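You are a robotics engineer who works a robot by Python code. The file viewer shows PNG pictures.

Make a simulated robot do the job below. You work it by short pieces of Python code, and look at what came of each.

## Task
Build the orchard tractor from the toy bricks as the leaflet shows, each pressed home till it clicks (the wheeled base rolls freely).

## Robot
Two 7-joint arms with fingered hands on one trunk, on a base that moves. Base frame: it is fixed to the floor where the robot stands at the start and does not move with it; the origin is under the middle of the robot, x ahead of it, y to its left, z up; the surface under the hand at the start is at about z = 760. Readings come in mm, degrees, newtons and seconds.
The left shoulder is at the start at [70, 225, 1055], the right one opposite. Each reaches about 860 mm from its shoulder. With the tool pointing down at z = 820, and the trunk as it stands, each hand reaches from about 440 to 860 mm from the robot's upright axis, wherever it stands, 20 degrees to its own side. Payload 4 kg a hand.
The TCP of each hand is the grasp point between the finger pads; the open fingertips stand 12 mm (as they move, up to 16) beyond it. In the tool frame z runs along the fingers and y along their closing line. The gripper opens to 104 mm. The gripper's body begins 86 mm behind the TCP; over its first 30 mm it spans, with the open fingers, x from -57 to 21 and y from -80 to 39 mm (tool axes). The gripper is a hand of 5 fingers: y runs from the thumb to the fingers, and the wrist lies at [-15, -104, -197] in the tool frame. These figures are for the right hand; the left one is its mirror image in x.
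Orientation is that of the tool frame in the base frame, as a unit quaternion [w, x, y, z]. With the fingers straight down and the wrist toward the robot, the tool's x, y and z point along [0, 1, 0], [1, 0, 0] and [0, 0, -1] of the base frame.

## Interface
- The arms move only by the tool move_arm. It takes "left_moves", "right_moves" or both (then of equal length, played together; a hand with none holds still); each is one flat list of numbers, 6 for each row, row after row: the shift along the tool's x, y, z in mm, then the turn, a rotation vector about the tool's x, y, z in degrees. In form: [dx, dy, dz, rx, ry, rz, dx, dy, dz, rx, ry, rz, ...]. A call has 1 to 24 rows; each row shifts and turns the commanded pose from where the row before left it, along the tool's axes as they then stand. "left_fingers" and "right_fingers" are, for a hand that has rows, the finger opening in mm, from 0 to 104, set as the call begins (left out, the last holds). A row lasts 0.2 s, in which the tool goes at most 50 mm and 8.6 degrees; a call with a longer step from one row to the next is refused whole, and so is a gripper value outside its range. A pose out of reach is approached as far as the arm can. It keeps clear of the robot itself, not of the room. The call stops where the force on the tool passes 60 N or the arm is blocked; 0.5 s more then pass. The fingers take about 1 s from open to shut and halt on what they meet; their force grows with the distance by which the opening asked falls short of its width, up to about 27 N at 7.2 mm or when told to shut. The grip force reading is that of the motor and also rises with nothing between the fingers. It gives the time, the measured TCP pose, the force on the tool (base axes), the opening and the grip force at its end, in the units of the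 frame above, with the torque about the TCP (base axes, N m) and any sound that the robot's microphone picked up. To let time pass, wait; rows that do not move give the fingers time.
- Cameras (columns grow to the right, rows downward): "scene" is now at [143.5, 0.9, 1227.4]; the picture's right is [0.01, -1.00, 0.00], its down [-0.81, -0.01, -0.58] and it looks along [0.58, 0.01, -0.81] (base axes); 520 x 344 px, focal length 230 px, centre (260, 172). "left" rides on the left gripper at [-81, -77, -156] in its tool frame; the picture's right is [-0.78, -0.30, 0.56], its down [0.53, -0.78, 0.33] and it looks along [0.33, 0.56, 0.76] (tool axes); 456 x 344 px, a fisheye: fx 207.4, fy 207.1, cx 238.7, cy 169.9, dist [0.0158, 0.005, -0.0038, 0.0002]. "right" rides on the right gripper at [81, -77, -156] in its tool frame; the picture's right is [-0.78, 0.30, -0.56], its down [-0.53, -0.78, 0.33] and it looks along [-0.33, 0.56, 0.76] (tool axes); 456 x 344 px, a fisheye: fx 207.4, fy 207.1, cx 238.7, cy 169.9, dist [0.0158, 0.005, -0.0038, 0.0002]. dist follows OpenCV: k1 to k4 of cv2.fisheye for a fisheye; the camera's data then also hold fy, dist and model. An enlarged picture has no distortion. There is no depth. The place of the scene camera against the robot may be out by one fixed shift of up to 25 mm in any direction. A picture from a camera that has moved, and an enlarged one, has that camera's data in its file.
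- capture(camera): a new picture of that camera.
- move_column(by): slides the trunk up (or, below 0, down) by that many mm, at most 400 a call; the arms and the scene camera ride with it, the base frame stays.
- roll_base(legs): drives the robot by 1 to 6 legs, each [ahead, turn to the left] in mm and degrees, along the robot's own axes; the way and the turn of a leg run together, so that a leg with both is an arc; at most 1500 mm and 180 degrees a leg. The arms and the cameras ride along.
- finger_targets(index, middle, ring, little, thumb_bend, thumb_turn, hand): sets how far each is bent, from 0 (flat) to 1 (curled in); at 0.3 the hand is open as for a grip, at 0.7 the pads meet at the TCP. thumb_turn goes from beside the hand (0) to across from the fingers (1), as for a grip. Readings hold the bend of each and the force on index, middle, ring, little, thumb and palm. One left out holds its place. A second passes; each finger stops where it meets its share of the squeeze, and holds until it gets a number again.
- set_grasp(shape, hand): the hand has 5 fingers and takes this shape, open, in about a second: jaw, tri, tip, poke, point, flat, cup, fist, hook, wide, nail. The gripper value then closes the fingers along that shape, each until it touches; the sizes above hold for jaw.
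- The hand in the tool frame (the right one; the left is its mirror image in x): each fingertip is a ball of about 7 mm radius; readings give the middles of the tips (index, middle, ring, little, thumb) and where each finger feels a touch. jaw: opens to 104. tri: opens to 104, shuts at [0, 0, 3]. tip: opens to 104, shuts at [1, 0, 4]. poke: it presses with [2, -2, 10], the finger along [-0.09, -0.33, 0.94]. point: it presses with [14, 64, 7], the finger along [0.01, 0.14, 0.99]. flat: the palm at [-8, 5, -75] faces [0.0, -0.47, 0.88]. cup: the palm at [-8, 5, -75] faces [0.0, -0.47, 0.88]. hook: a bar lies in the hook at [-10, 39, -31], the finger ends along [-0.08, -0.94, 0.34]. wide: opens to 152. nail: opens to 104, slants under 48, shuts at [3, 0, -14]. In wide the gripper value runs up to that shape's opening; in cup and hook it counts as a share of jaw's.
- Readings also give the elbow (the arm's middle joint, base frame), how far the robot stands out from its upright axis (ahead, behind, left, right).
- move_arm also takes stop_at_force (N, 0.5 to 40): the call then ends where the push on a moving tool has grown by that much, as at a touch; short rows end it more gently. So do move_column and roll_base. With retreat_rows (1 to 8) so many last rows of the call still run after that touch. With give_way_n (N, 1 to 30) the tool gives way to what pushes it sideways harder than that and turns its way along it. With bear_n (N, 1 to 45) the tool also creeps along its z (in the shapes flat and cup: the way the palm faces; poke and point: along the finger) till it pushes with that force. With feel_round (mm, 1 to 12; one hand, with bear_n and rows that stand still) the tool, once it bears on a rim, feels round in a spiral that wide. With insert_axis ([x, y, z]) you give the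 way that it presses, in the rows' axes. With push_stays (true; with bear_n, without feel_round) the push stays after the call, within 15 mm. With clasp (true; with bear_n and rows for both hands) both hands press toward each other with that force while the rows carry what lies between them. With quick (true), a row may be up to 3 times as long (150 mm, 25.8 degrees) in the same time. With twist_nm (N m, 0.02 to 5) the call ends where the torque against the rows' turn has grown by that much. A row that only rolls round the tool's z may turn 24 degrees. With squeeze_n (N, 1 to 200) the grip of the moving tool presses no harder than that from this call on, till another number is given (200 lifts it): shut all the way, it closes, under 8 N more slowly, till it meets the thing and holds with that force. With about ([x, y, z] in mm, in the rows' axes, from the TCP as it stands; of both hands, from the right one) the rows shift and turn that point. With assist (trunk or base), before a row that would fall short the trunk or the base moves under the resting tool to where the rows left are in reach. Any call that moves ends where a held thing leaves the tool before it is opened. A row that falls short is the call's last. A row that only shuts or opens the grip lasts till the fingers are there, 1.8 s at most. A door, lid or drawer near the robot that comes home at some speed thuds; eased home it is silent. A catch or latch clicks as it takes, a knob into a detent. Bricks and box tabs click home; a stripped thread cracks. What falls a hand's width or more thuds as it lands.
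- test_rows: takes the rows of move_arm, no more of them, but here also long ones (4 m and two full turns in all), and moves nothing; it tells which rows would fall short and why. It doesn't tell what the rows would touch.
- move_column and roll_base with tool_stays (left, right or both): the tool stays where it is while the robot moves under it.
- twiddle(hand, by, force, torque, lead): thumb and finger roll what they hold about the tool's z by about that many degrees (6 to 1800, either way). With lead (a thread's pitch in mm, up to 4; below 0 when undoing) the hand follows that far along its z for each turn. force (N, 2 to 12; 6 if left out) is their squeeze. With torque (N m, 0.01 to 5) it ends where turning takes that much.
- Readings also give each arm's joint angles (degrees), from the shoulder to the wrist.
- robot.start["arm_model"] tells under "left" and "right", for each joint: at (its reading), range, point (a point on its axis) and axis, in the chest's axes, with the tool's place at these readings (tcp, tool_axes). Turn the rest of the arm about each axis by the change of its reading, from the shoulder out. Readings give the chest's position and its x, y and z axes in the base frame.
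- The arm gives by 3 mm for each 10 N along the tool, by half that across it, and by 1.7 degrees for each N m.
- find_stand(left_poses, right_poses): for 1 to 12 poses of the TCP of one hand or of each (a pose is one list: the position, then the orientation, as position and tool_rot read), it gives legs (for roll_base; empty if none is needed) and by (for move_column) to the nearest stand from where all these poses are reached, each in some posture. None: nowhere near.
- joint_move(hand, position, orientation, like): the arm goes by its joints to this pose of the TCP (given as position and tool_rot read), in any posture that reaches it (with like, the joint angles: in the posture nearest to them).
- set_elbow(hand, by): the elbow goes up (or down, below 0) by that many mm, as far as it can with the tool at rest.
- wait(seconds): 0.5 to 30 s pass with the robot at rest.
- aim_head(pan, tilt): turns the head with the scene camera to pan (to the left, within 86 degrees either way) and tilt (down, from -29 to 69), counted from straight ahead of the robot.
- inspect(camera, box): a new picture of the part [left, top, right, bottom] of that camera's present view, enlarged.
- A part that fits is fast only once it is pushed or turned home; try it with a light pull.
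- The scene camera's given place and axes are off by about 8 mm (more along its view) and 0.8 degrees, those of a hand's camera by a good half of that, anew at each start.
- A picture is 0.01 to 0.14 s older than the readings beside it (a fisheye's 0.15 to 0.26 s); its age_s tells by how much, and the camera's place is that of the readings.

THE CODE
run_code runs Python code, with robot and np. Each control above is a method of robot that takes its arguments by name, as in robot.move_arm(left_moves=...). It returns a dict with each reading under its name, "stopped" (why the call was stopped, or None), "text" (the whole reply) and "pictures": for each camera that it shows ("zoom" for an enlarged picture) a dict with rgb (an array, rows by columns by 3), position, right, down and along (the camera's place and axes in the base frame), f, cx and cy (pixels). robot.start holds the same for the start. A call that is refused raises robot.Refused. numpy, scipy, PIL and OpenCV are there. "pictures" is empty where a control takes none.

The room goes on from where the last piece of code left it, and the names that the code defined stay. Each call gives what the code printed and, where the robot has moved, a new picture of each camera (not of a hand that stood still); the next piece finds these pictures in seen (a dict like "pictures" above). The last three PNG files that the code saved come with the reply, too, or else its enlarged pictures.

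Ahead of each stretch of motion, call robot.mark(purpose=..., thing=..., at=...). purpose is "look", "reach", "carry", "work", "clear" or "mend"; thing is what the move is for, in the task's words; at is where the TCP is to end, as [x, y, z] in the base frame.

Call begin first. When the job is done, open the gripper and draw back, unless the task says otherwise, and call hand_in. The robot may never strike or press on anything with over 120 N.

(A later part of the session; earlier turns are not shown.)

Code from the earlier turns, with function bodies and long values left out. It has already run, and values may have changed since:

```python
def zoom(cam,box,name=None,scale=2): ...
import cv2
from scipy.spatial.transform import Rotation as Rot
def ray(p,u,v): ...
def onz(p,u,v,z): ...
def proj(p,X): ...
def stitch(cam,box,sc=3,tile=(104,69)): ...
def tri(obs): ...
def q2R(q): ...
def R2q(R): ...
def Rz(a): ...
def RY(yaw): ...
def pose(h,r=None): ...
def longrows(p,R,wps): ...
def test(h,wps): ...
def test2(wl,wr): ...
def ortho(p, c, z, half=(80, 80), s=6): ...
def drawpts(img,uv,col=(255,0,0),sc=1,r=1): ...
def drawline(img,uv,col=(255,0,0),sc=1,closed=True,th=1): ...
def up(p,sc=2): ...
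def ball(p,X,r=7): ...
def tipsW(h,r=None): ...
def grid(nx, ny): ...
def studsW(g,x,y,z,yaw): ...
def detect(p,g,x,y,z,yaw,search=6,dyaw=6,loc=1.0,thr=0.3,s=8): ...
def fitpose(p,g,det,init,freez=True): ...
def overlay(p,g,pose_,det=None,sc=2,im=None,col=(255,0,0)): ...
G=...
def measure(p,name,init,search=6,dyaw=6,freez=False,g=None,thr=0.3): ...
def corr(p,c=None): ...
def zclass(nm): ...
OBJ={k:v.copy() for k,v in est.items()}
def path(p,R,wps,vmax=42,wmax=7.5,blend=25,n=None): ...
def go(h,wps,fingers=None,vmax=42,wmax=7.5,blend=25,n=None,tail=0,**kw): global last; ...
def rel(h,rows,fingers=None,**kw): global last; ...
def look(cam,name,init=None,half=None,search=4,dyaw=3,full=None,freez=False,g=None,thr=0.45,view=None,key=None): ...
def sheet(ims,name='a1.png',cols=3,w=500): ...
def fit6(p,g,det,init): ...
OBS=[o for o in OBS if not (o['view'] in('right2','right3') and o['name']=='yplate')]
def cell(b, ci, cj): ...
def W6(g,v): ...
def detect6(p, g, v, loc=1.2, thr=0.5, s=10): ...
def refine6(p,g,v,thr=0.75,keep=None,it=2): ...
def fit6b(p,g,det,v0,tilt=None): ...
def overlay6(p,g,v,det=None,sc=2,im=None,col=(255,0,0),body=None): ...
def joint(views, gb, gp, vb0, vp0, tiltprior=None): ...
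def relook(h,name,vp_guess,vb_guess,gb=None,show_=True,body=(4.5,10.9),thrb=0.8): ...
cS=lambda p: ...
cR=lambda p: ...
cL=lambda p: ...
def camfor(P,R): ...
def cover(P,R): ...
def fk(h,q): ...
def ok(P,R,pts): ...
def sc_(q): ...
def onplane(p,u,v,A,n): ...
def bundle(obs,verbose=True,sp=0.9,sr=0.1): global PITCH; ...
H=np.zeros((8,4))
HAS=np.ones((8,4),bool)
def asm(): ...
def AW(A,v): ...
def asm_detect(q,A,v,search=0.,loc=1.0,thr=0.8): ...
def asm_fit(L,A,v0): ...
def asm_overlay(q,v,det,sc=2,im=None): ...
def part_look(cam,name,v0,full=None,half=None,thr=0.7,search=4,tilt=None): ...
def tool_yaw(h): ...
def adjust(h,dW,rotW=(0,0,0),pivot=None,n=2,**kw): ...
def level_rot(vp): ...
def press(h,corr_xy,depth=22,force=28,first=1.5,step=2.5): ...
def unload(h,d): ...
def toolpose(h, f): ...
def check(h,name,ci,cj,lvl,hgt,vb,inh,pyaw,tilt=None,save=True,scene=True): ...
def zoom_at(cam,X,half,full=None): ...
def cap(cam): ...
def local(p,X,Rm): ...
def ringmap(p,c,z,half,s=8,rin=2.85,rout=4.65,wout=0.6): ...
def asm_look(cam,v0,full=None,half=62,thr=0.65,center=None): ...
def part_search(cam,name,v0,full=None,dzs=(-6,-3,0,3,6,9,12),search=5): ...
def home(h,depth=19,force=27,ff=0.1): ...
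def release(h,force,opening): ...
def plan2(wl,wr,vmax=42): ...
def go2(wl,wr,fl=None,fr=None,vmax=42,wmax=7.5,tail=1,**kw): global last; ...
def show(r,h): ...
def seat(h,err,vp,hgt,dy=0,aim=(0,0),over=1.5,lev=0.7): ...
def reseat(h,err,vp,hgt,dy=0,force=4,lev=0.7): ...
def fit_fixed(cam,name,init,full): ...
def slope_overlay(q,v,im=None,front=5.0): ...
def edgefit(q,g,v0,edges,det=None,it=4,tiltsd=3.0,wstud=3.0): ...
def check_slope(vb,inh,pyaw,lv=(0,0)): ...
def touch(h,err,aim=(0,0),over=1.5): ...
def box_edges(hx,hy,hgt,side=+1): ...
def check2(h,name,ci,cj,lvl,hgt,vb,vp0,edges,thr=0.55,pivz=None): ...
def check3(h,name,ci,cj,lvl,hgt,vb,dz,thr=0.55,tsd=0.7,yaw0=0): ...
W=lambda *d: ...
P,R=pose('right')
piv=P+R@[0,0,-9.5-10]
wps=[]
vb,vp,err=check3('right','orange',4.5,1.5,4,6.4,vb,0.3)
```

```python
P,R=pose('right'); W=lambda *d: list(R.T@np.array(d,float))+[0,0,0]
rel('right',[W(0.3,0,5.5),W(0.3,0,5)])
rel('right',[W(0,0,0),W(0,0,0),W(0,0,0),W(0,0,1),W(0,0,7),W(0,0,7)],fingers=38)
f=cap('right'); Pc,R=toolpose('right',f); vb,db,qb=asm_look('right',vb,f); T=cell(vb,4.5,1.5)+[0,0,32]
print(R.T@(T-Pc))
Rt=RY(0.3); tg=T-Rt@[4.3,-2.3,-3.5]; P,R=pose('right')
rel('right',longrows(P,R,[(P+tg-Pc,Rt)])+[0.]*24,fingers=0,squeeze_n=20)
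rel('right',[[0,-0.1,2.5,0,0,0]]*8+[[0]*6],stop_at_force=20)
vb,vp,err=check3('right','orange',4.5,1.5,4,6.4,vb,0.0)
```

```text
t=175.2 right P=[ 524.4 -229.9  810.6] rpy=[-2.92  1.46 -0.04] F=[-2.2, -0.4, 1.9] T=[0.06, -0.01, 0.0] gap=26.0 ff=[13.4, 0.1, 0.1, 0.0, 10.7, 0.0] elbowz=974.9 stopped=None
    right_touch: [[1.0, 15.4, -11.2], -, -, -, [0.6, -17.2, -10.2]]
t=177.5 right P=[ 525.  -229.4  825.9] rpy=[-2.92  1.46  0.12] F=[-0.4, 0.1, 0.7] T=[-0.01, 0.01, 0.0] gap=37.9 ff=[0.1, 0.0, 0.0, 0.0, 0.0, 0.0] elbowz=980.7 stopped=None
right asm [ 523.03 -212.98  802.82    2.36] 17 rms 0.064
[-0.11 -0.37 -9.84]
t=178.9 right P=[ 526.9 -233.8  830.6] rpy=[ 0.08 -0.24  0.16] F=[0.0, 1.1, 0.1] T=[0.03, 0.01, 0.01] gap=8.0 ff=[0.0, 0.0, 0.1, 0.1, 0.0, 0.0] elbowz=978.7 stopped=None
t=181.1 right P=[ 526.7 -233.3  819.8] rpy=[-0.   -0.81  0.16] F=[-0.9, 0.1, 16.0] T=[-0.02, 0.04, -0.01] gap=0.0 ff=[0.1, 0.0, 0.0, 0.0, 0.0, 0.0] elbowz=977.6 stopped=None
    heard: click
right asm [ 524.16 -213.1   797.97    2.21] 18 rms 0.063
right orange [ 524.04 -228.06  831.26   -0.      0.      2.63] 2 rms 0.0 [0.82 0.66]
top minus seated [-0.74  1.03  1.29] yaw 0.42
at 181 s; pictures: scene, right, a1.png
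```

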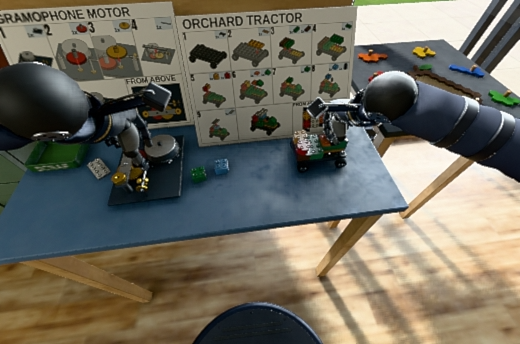

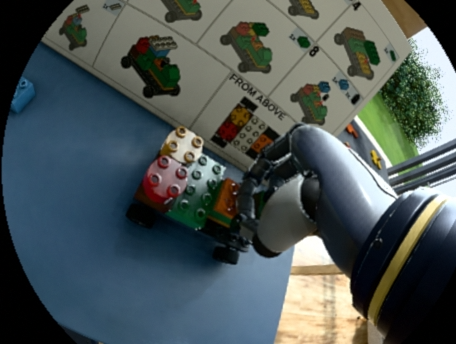

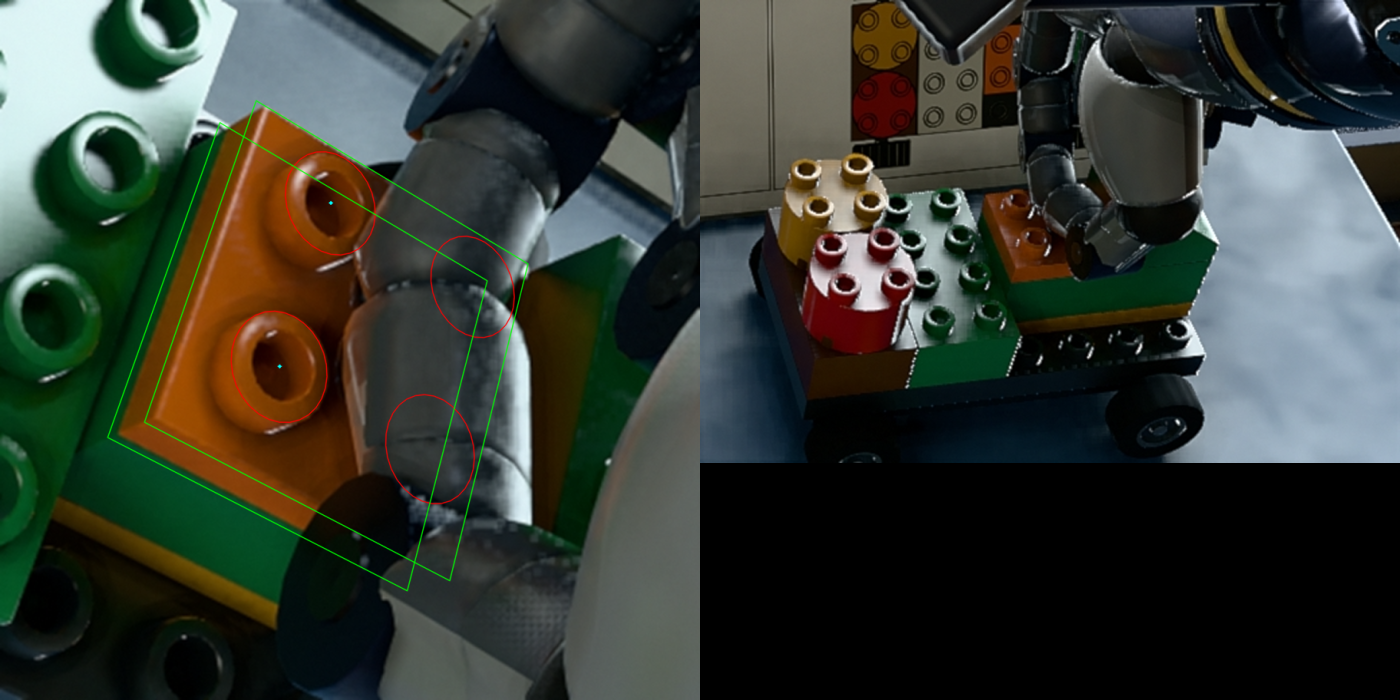

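```python
H[4:6,1:3]=5
# same head pose as for the S1 zooms: compare leaflet and static things in the 'blue' and 'g22' enlargements
old=[o['p'] for o in OBS if o['view']=='S1' and o['name'] in('blue','g22')]
def shift(a,b,box):
    x0,y0,x1,y1=box; g=lambda im:np.log(cv2.cvtColor(im,cv2.COLOR_RGB2GRAY).astype(np.float32)+10)[y0:y1,x0:x1]
    M=np.eye(2,3,dtype=np.float32); cc,M=cv2.findTransformECC(g(a),g(b),M,cv2.MOTION_TRANSLATION,(3,100,1e-6),None,5); return M[:,2].round(2),round(cc,3)
po=old[0]; k=po['f']/230; x0=260-po['cx']/k; y0=172-po['cy']/k
pn=zoom('scene',[round(x0),round(y0),round(x0+520/k),round(y0+344/k)]); print(po['cx'],pn['cx'],po['cy'],pn['cy'],k)
for nm,bx in dict(leaflet=(100,0,300,85),blue=(200,135,310,250),g22=(60,185,180,300),motor=(0,0,60,200)).items(): print(nm,shift(po['rgb'],pn['rgb'],bx))
sheet([po['rgb'],pn['rgb']],w=700)
```

```text
488.3 488.3 231.3 231.3 5.931739130434782
leaflet (array([3.86, 7.14], dtype=float32), 0.984)
blue (array([3.41, 6.57], dtype=float32), 0.868)
g22 (array([4.8 , 6.04], dtype=float32), 0.983)
motor (array([5.42, 6.81], dtype=float32), 0.802)
at 181 s; pictures: a1.png
```

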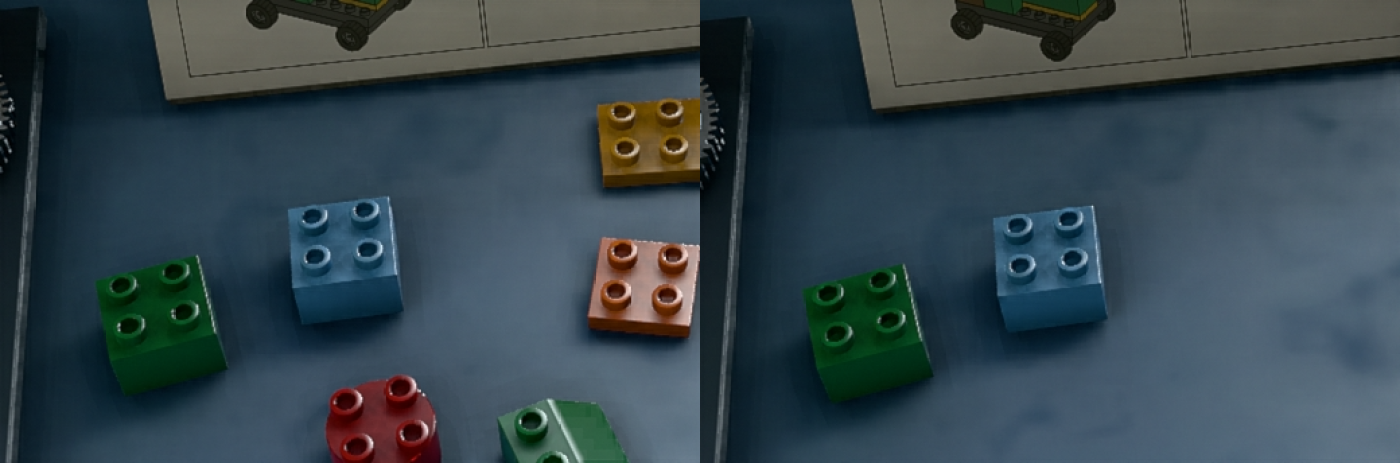

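```python
fl=cap('left'); Pl,Rl=toolpose('left',fl)
v,det,q=part_look('left','g22',OBJ['g22'],fl,tilt=np.array([0,0,0.2]),search=6); d=v[:3]-Pl
Pl,Rl=pose('left'); Pr,Rr=pose('right'); Rt=RY(v[5]); AIM=np.array([1.6,-1.2,-6.3])
tl=Pl+d-Rt@AIM; print(tl)
wl=[(tl+[0,4,55],Rt),(tl+[0,0,20],Rt),(tl+[0,0,3],Rt)]
wr=[(Pr+[0,0,55],Rr),(np.array([490,-350,890.]),RY(0)),(np.array([470,-430,890.]),RY(0))]
if plan2(wl,wr,30):
    robot.mark(purpose='reach',thing='green 2x2 brick',at=[float(x) for x in tl])
    go2(wl,wr,vmax=30,tail=2)
    fl=cap('left'); Pl,Rl=toolpose('left',fl)
    v,det,q=part_look('left','g22',v,fl,tilt=np.array([0,0,0.2])); d=Rl.T@(v[:3]-Pl); print('in tool',d,v[5]-tool_yaw('left'))
    rel('left',[list(d-AIM)+[0,0,0]]+[[0]*6]*5,fingers=0,squeeze_n=22)
    vb,db,qb=asm_look('right',[524,-213,798,2.2],half=75)
    sheet([overlay6(q,G['g22'],v,det),asm_overlay(qb,vb,db)],w=700)
```

```text
left g22 [488.01  92.89 784.05  -0.    -0.    12.62] 4 rms 0.006 [1.03 1.06 0.99 1.04]
[489.31  91.85 779.04]
11 every row is in reach
t=183.8 left P=[492.3  89.8 783.1] rpy=[ 0.09  0.07 12.5 ] F=[-0.3, -0.1, -1.0] T=[-0.01, 0.01, -0.01] gap=44.6 ff=[0.0, 0.1, 0.1, 0.1, 0.0, 0.0] elbowz=999.0 stopped=None
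t=183.8 right P=[ 471.3 -431.7  882.6] rpy=[0.   0.65 0.16] F=[0.1, -0.5, 0.2] T=[0.01, -0.05, -0.01] gap=0.0 ff=[0.1, 0.0, 0.0, 0.0, 0.0, 0.0] elbowz=1066.8 stopped=None
left g22 [490.11  92.55 784.08   0.09   0.01  12.8 ] 4 rms 0.012 [1.03 0.97 1.01 0.95]
in tool [ 2.07 -2.61 -2.74] 0.3003049267345954
t=185.5 left P=[491.   92.3 780.6] rpy=[ 0.09  0.07 12.5 ] F=[-0.6, -0.1, -0.2] T=[0.03, -0.02, 0.0] gap=24.7 ff=[10.7, 10.0, 0.0, 0.0, 20.4, 0.0] elbowz=997.6 stopped=None
    left_touch: [[-9.0, 15.3, 4.4], [9.2, 14.3, 4.2], -, -, [0.5, -17.4, 3.1]]
right asm [ 524.8  -215.04  797.53    2.49] 14 rms 0.097
at 185 s; pictures: scene, right, left, a1.png
```

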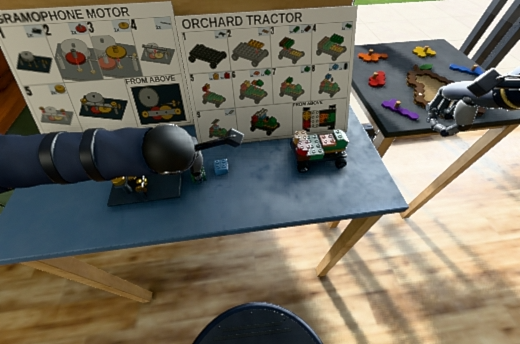

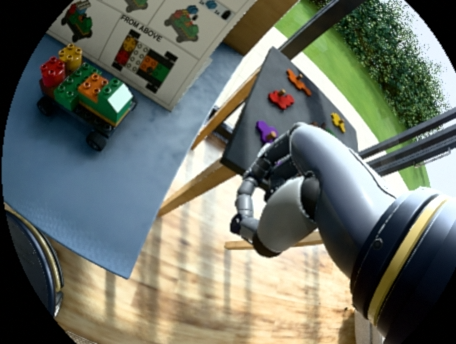

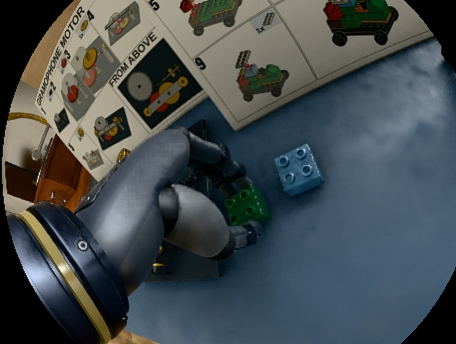

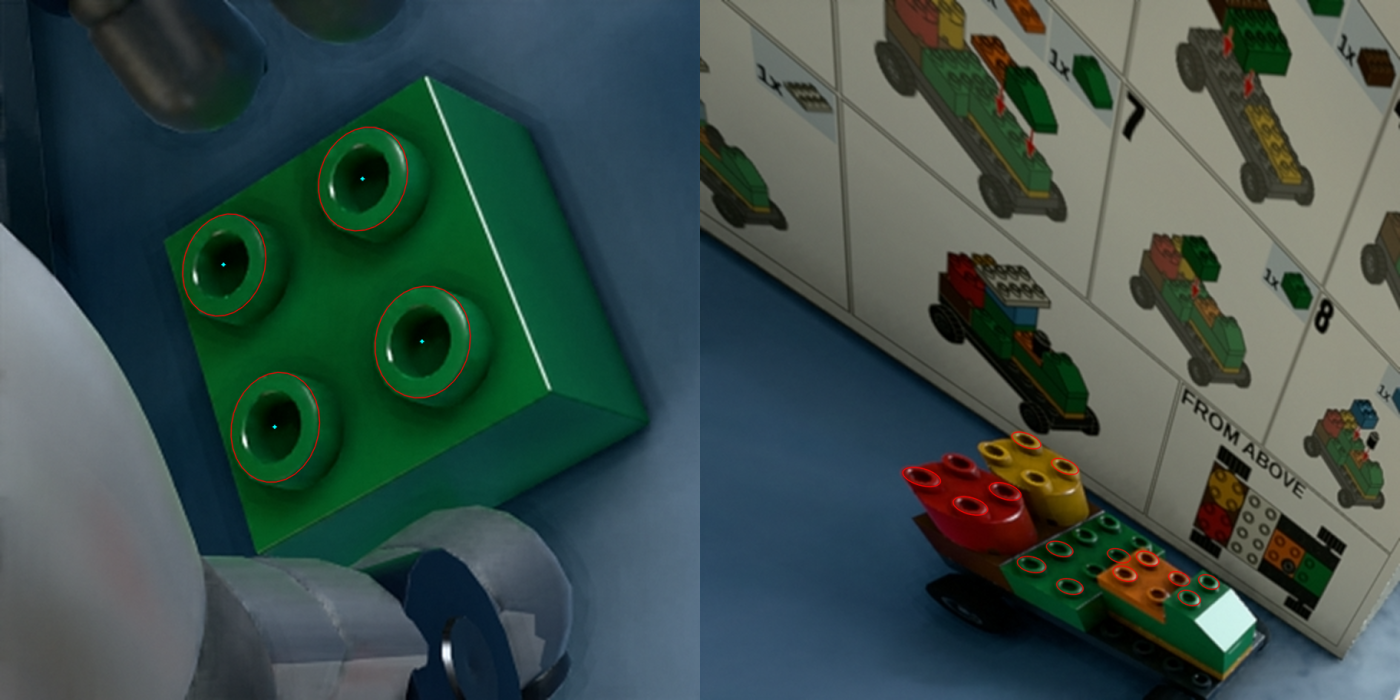

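```python
vs,ds,qs=asm_look('scene',vb)
b=np.array([(vs[0]+vb[0])/2-0.5,(vs[1]+vb[1])/2,797.5,2.3]); T=cell(b,2.5,1.5); INHl=AIM.copy()
Rt=RY(b[3]); tg=T+[0,-2,19.2-4.5+29+23.7]-Rt@INHl; print(tg)
Pl,Rl=pose('left')
wl=[(Pl+[0,0,60],Rl),(np.array([505,-40,885.]),RY(6)),(tg+[0,6,22],Rt),(tg,Rt)]
print(robot.test_rows(left_moves=longrows(Pl,Rl,path(Pl,Rl,wl)))['text'][:100])
robot.mark(purpose='carry',thing='green 2x2 brick',at=[float(x) for x in tg])
go('left',wl,vmax=38,blend=14,tail=3)
vb,vp,err,dy,INHl=check('left','g22',2.5,1.5,3,19.2,b,INHl,0.2)
```

```text
scene asm [ 524.25 -214.1   797.34    2.31] 22 rms 0.056
[ 524.64 -202.13  858.6 ]
every row is in reach
left fingertips at the last pose, as now bent (base frame): [[543.0, -211.0, 8
t=188.8 left P=[ 524.5 -203.6  856.9] rpy=[-0.08 -0.08  2.27] F=[-0.9, -0.3, 0.3] T=[0.03, 0.01, 0.0] gap=24.2 ff=[10.3, 10.4, 0.0, 0.0, 20.8, 0.0] elbowz=1053.4 stopped=None
    left_touch: [[-9.3, 14.8, 4.2], [9.9, 14.5, 3.9], -, -, [0.9, -17.4, 2.7]]
left asm [ 523.9  -213.65  797.27    2.25] 12 rms 0.06
left g22 [ 522.85 -202.97  860.98    1.19    0.14    1.66] 4 rms 0.017 [1.04 1.02 1.07 1.  ]
in tool [ 1.19 -1.66 -6.29] | bottom minus seat [-0.49 -4.82 25.31] level by [-1.19 -0.17  0.  ] yaw err -0.59
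at 189 s; pictures: scene, left, a1.png
```

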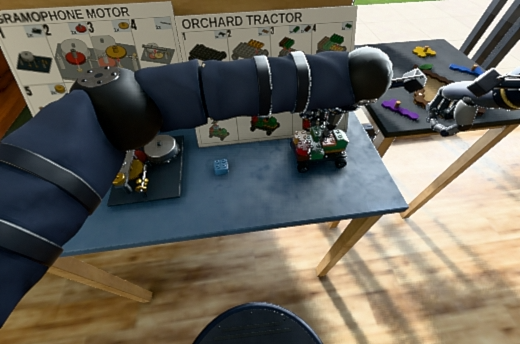

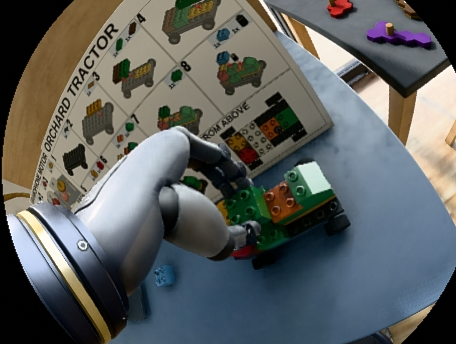

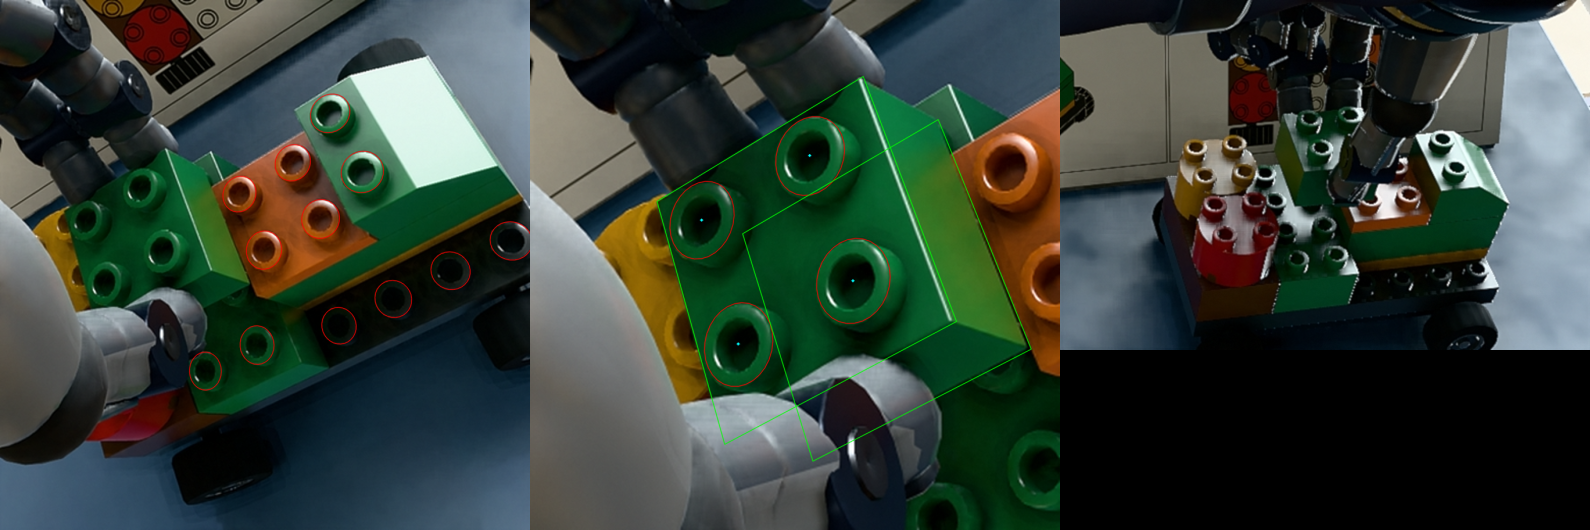

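```python
robot.mark(purpose='carry',thing='green 2x2 brick',at=[525.,-200.,847.])
P,R=pose('left'); Q=Rot.from_rotvec(level_rot(vp)*0.6+[0,0,-dy],degrees=True).as_matrix(); piv=P+R@[2,-1.4,19]
P1=piv+Q@(P-piv)+[-err[0],-1.6-err[1],-2.5]; P2=P1-[0,0,err[2]-2.5-15.6]
rel('left',longrows(P,R,[(P1,Q@R),((P1+P2)/2,Q@R),(P2,Q@R)])+[0.]*18,stop_at_force=4)
vb,vp,err,dy,INHl=check('left','g22',2.5,1.5,3,19.2,vb,INHl,-0.5)
```

```text
t=190.2 left P=[ 524.  -199.5  845.6] rpy=[-0.57  0.09  2.75] F=[0.4, 0.3, 0.4] T=[-0.01, 0.0, 0.01] gap=24.2 ff=[10.4, 10.3, 0.1, 0.1, 20.8, 0.1] elbowz=1050.3 stopped=None
    left_touch: [[-9.1, 14.9, 4.0], [10.5, 15.2, 4.4], -, -, [1.6, -17.0, 2.6]]
left asm [ 522.62 -213.34  797.7     2.3 ] 13 rms 0.084
left g22 [ 522.45 -197.76  851.29    0.64    0.35    2.2 ] 4 rms 0.009 [1.04 1.03 1.07 0.98]
in tool [ 1.57 -1.92 -6.72] | bottom minus seat [ 0.32 -0.15 15.19] level by [-0.62 -0.37  0.  ] yaw err -0.11
at 190 s; pictures: scene, left, a1.png
```

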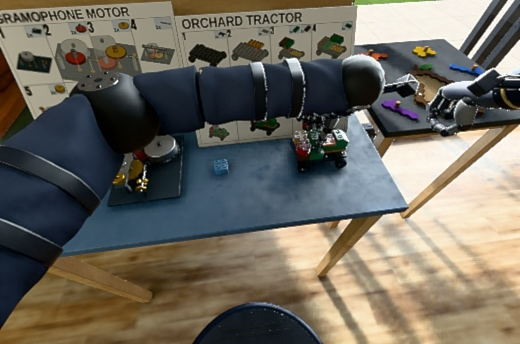

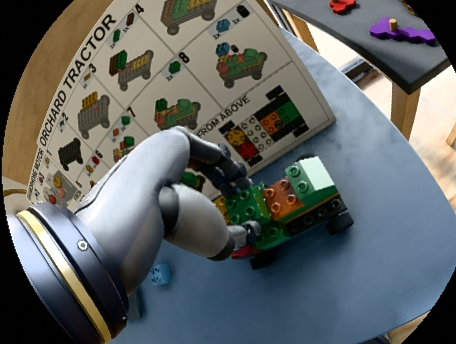

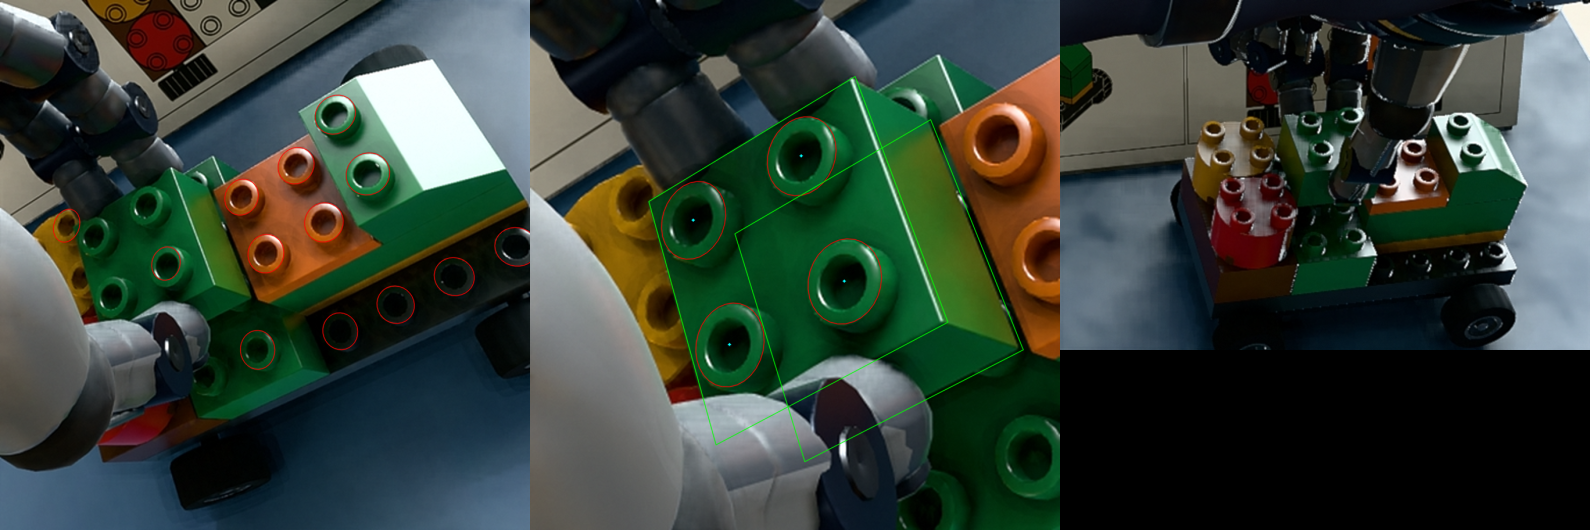

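```python
import inspect as _i, time
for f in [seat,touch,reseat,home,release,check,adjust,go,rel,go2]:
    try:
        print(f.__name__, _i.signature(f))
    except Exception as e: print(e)
print(pose('left'), vb, INHl)
print(H)
r=check('left','g22',2.5,1.5,3,19.2,vb,INHl,-0.5)
print(r)
```

```text
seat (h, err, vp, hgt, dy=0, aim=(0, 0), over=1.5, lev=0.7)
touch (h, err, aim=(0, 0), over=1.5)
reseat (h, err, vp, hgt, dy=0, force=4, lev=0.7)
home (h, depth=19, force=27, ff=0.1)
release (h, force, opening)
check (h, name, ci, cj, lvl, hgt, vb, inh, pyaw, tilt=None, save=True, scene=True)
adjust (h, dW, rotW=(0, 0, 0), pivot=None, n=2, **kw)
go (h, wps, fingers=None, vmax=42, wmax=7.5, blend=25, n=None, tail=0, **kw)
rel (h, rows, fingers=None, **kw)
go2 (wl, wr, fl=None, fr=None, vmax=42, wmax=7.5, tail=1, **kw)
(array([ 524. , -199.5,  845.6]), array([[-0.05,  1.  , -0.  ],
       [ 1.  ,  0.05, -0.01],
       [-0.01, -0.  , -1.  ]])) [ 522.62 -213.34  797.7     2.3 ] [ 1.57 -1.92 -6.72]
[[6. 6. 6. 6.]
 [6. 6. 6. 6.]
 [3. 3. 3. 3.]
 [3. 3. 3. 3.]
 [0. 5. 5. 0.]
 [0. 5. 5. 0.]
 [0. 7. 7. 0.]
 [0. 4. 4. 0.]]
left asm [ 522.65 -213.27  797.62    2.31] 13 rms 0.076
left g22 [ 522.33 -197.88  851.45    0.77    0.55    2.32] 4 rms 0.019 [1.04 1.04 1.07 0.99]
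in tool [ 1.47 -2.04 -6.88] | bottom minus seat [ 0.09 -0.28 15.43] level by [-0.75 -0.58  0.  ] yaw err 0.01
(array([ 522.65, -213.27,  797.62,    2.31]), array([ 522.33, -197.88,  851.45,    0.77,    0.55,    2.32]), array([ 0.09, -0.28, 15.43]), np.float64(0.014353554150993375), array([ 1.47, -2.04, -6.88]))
at 190 s; pictures: a1.png
```

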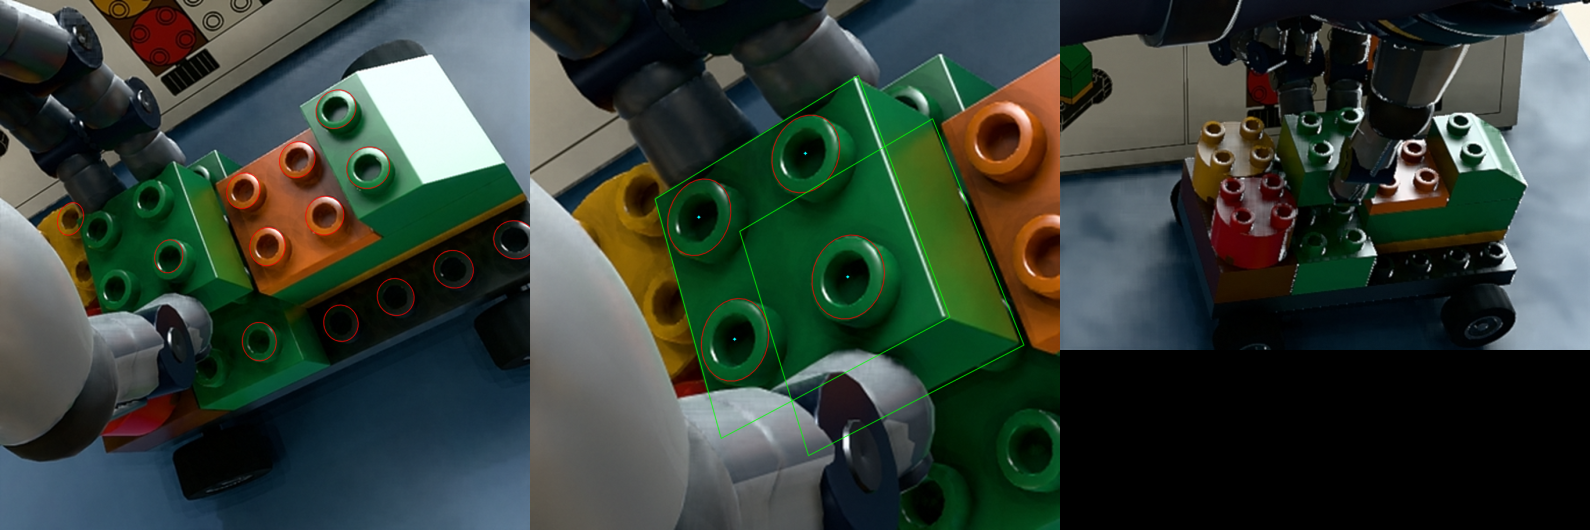

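```python
vb,vp,err,dy,INHl=r
robot.mark(purpose='carry',thing='green 2x2 brick',at=[523.9,-199.1,832.5])
p,R=pose('left')
dW=np.array([-0.1,0.4,0])
rows=[list(R.T@dW)+[0,0,0]]+[list(R.T@np.array([0,0,-d]))+[0,0,0] for d in [2,2,3,3,2,1.3]]+[[0]*6]*2
rel('left',rows,stop_at_force=3.5)
r=check('left','g22',2.5,1.5,3,19.2,vb,INHl,-0.5)
```

```text
t=192.2 left P=[ 525.5 -199.7  832.7] rpy=[-0.57  0.09  2.75] F=[0.8, 0.0, 1.8] T=[0.0, -0.01, 0.01] gap=24.2 ff=[11.1, 10.4, 0.0, 0.0, 21.0, 0.1] elbowz=1039.7 stopped=None
    left_touch: [[-8.8, 14.7, 3.3], [10.0, 14.0, 4.1], -, -, [0.7, -16.1, 3.1]]
left asm [ 523.34 -214.22  797.47    2.5 ] 12 rms 0.064
left g22 [ 522.74 -198.27  839.12    0.7     0.32    2.67] 4 rms 0.018 [1.04 1.04 1.08 1.  ]
in tool [ 1.57 -1.93 -7.05] | bottom minus seat [-0.04  0.25  3.26] level by [-0.68 -0.35  0.  ] yaw err 0.17
at 192 s; pictures: scene, left, a1.png
```

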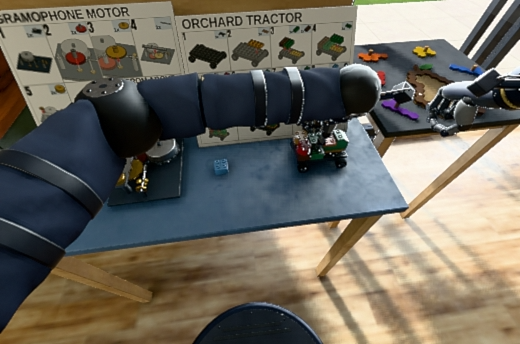

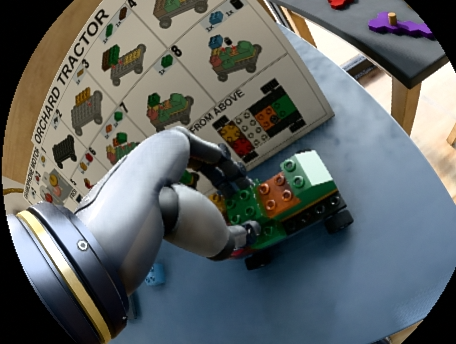

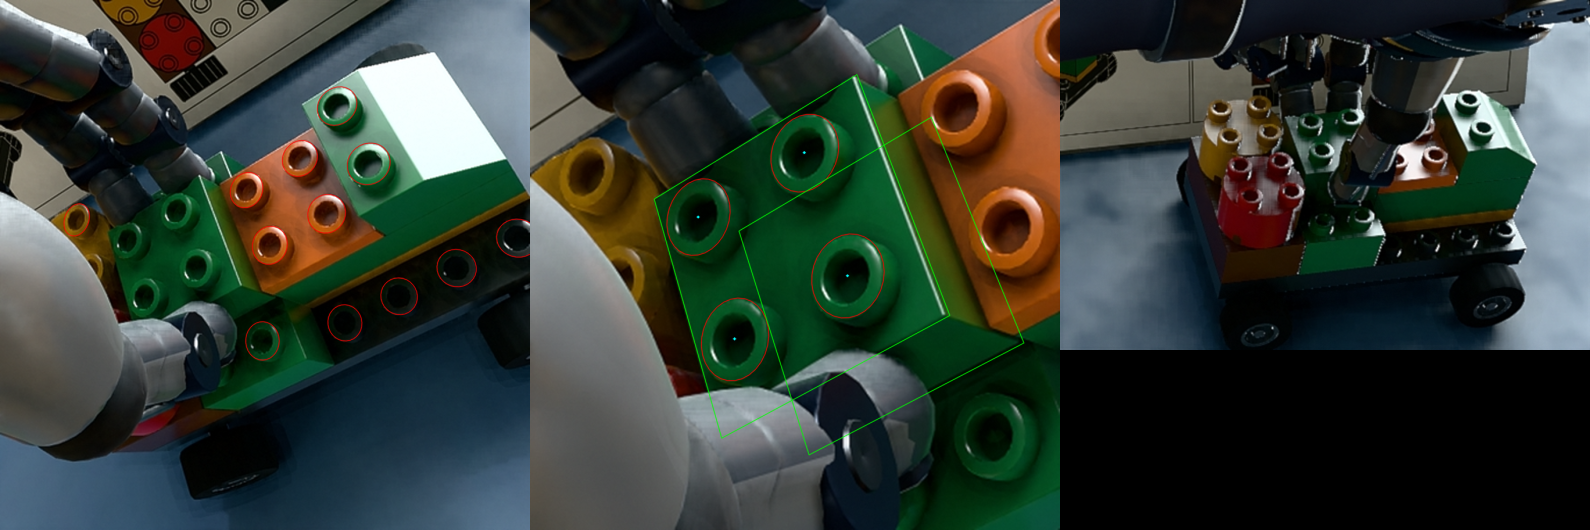

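```python
vb,vp,err,dy,INHl=r
robot.mark(purpose='work',thing='green 2x2 brick',at=[525,-199.7,828])
home('left',depth=13,force=19)
r=check('left','g22',2.5,1.5,3,19.2,vb,INHl,-0.5)
```

```text
t=193.8 left P=[ 524.3 -199.8  828.4] rpy=[-0.9  -0.22  2.76] F=[2.0, 0.4, 15.0] T=[0.01, -0.02, 0.02] gap=24.1 ff=[12.6, 12.0, 0.0, 0.1, 22.8, 0.1] elbowz=1036.9 stopped=None
    left_touch: [[-8.5, 15.2, 3.7], [9.3, 14.2, 3.6], -, -, [1.0, -17.5, 3.6]]
    heard: click
left asm [ 524.19 -214.27  796.82    2.42] 12 rms 0.051
left g22 [ 523.73 -198.2   835.      0.28    0.2     2.39] 4 rms 0.013 [1.03 1.06 1.07 1.02]
in tool [ 1.4  -1.01 -8.07] | bottom minus seat [ 0.13  0.2  -0.23] level by [-0.27 -0.21  0.  ] yaw err -0.03
at 194 s; pictures: scene, left, a1.png
```

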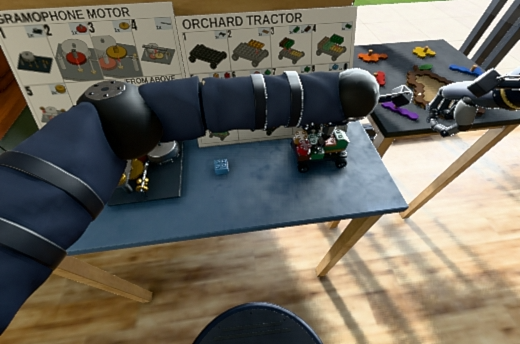

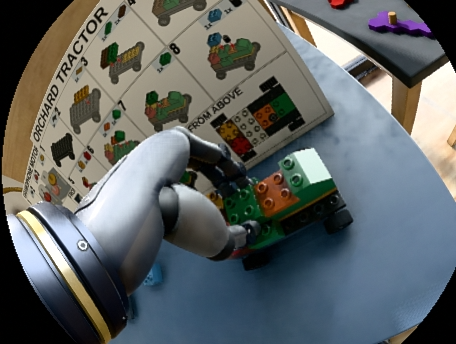

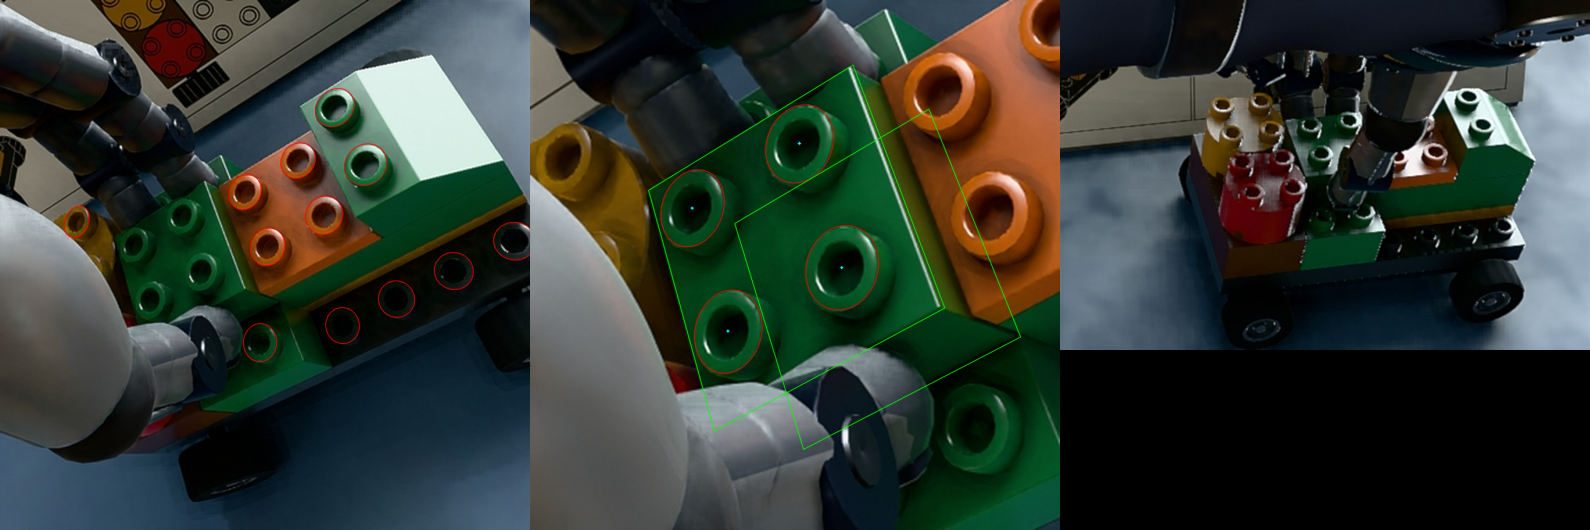

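```python
vb=r[0]; H[2:4,1:3]=6
import dis
dis.dis(release)
print(OBJ['blue'], G.keys() if isinstance(G,dict) else G)
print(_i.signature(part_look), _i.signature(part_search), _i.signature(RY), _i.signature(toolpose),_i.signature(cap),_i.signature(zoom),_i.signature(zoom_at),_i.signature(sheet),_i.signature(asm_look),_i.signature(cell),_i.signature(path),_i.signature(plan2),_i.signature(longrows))
print(RY(0),RY(10))
print(HAS)
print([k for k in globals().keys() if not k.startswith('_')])
```

```text
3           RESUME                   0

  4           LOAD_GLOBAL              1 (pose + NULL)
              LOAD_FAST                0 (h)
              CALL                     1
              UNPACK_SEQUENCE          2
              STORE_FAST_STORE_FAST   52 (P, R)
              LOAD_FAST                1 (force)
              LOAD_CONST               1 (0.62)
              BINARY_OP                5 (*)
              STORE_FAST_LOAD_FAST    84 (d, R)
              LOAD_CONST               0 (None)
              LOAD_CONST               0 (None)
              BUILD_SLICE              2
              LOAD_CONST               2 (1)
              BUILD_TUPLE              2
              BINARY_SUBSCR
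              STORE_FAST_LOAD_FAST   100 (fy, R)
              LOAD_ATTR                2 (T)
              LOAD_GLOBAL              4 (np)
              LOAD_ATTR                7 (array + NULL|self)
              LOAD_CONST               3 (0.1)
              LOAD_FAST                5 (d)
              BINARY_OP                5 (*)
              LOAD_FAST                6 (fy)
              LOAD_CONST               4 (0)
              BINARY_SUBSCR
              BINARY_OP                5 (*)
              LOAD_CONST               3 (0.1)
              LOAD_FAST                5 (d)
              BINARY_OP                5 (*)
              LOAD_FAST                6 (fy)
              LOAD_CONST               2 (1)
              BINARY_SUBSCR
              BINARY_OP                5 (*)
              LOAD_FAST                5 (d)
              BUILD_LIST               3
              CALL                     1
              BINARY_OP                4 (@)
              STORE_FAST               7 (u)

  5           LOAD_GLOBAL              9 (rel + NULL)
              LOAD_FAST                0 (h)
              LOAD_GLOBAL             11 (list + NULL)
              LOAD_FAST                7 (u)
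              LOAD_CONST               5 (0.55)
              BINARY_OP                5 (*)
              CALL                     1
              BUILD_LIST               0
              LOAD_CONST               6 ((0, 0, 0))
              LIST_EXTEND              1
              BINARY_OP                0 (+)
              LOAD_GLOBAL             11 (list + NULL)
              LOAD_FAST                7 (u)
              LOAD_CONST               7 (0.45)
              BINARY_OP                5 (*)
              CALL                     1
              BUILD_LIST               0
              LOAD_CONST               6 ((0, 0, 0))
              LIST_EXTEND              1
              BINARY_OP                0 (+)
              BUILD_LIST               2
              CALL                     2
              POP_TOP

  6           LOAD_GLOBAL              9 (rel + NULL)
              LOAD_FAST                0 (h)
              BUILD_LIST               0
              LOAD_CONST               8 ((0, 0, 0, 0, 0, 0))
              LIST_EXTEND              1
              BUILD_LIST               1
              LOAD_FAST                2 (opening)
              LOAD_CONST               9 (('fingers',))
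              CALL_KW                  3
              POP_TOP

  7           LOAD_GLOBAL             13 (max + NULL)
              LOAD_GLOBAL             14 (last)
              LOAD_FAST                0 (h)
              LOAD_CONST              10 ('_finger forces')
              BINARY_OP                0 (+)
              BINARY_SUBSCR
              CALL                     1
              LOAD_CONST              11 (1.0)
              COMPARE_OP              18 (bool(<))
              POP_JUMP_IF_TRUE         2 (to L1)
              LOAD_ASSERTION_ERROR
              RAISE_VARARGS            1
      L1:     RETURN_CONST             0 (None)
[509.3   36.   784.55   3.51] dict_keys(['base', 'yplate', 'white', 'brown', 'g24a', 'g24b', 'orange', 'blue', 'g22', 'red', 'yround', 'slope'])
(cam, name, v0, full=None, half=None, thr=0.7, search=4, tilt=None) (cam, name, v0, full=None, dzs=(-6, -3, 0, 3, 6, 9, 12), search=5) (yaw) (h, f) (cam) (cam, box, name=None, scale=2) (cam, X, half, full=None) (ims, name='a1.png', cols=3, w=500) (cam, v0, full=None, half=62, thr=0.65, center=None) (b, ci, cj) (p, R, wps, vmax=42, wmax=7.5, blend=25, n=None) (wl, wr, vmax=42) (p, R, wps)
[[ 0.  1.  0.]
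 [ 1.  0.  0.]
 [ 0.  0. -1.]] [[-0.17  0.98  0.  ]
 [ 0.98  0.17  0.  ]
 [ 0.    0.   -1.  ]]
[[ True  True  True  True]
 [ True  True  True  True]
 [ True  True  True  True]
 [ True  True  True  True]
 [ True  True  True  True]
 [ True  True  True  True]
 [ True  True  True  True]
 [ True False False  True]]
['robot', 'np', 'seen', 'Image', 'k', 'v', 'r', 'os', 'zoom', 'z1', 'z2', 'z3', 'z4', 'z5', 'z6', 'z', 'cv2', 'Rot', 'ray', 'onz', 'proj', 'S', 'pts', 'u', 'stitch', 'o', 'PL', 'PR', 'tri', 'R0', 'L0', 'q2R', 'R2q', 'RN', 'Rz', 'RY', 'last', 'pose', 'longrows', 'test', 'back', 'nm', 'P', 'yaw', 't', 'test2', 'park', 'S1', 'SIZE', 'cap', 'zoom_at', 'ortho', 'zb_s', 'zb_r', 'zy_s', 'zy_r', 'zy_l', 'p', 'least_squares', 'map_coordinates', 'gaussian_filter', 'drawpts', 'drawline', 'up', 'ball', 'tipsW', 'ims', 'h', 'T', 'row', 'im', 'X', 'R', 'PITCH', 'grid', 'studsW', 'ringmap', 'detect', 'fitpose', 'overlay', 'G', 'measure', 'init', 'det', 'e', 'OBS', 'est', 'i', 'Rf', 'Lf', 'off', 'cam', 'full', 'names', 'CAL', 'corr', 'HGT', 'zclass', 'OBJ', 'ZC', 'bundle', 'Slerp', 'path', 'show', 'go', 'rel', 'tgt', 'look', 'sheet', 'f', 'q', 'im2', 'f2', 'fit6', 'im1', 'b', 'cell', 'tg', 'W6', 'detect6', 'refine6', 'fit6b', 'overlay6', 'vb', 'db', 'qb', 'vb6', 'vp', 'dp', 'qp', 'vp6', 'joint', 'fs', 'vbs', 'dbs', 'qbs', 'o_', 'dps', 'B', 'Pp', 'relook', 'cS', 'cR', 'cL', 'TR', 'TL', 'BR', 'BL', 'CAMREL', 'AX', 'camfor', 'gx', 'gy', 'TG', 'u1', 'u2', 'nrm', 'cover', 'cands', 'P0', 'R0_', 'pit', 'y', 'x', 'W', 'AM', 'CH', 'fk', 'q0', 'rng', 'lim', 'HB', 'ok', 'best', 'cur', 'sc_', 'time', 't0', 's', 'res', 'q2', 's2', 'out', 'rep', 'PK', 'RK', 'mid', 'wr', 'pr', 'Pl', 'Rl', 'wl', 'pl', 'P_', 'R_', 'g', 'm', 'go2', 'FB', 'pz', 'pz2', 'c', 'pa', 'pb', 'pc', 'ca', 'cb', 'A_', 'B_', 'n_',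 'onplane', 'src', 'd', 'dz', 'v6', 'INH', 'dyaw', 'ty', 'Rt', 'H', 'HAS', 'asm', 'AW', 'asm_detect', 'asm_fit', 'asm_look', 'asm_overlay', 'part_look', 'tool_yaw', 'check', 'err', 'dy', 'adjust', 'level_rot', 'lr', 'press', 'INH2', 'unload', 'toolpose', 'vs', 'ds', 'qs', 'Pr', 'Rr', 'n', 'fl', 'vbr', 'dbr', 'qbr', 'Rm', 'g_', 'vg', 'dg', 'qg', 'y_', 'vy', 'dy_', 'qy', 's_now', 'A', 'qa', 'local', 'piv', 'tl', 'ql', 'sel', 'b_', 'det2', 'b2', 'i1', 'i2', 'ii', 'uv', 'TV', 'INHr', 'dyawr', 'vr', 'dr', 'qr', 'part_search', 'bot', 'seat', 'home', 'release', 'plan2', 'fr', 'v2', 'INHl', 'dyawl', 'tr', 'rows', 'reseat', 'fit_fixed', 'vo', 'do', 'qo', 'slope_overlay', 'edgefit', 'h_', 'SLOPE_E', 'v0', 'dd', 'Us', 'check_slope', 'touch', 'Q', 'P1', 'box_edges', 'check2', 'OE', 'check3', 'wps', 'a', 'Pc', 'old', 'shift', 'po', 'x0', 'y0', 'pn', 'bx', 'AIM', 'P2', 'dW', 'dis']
at 194 s; pictures: none, as the robot has not moved
```

```python
robot.mark(purpose='clear',thing='green 2x2 brick',at=[524,-199,875])
release('left',15,50)
p,R=pose('left')
robot.mark(purpose='reach',thing='blue 2x2 brick',at=[509,36,812])
go('left',[(np.array([p[0],p[1],882]),R),(np.array([512,-100,880]),RY(3)),(np.array([509,36,840]),RY(3.5)),(np.array([509,36,812]),RY(3.5))],fingers=52,tail=2)
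full=cap('left')
v,d,q=part_search('left','blue',OBJ['blue'],full=full)
print(v, len(d))
```

```text
t=194.5 left P=[ 522.6 -199.1  831. ] rpy=[-0.57  0.09  2.75] F=[2.2, -0.8, 0.0] T=[0.01, -0.02, 0.0] gap=24.1 ff=[11.5, 10.2, 0.1, 0.0, 20.7, 0.0] elbowz=1036.9 stopped=None
    left_touch: [[-8.8, 15.1, 3.9], [8.6, 14.5, 3.9], -, -, [-0.8, -16.6, 3.2]]
t=196.1 left P=[ 522.6 -199.3  831.3] rpy=[-0.65  0.02  2.75] F=[-0.3, -0.2, -0.7] T=[0.02, -0.01, 0.01] gap=49.6 ff=[0.0, 0.0, 0.0, 0.0, 0.1, 0.0] elbowz=1036.4 stopped=None
t=198.6 left P=[509.   37.4 812.4] rpy=[-0.08 -0.08  3.65] F=[0.0, -0.3, 0.8] T=[-0.01, -0.01, -0.01] gap=51.2 ff=[0.1, 0.0, 0.0, 0.0, 0.0, 0.0] elbowz=1023.4 stopped=None
left blue [508.33  38.01 784.55   0.18   0.12   3.64] 4 rms 0.005
[508.33  38.01 784.55   0.18   0.12   3.64] 4
at 199 s; pictures: scene, left, 897_zoom.png
```

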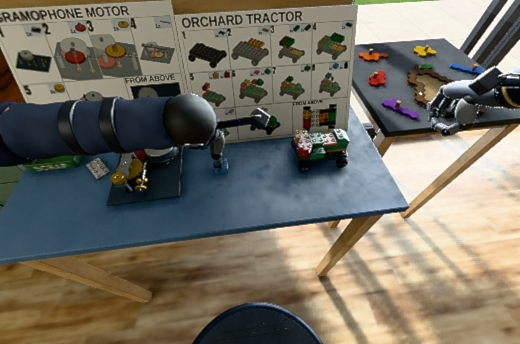

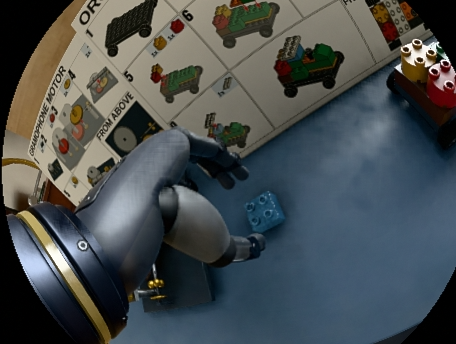

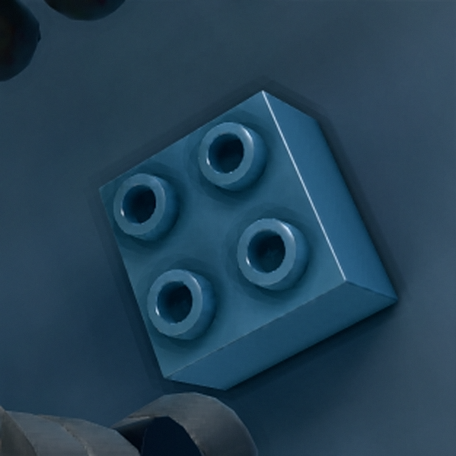

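```python
OBJ['blue']=np.array([v[0],v[1],v[2],v[5]])
p,R=pose('left')
tg=np.array([v[0]+1.3,v[1]-0.3,v[2]-6.6])
robot.mark(purpose='reach',thing='blue 2x2 brick',at=list(np.round(tg,1)))
go('left',[(np.array([tg[0],tg[1],798]),RY(v[5])),(tg,RY(v[5]))],fingers=46,vmax=20,tail=1)
rel('left',[[0]*6]*2,fingers=0,squeeze_n=22)
full=cap('left')
v,d,q=part_search('left','blue',OBJ['blue'],full=full)
Pt,Rt=toolpose('left',full)
print('in tool',Rt.T@(v[:3]-Pt), 'pyaw', v[5]-tool_yaw('left'))
```

```text
t=199.7 left P=[511.1  37.4 777.2] rpy=[0.08 0.08 3.81] F=[-0.2, 0.5, 0.5] T=[-0.02, -0.01, 0.0] gap=44.0 ff=[0.0, 0.0, 0.0, 0.0, 0.0, 0.0] elbowz=1008.4 stopped=None
t=201.4 left P=[510.7  37.6 777.4] rpy=[0.   0.   3.65] F=[-0.1, 1.1, -0.7] T=[0.02, -0.03, -0.01] gap=25.6 ff=[10.4, 9.8, 0.0, 0.0, 20.2, 0.1] elbowz=1008.4 stopped=None
    left_touch: [[-8.4, 16.2, 3.7], [8.7, 15.6, 2.4], -, -, [-0.3, -16.1, 3.3]]
left blue [509.96  35.46 784.93   1.44   0.83   4.84] 4 rms 0.009
in tool [-0.56 -0.97 -9.73] pyaw 1.1878730365985635
at 201 s; pictures: scene, left, 903_zoom.png
```

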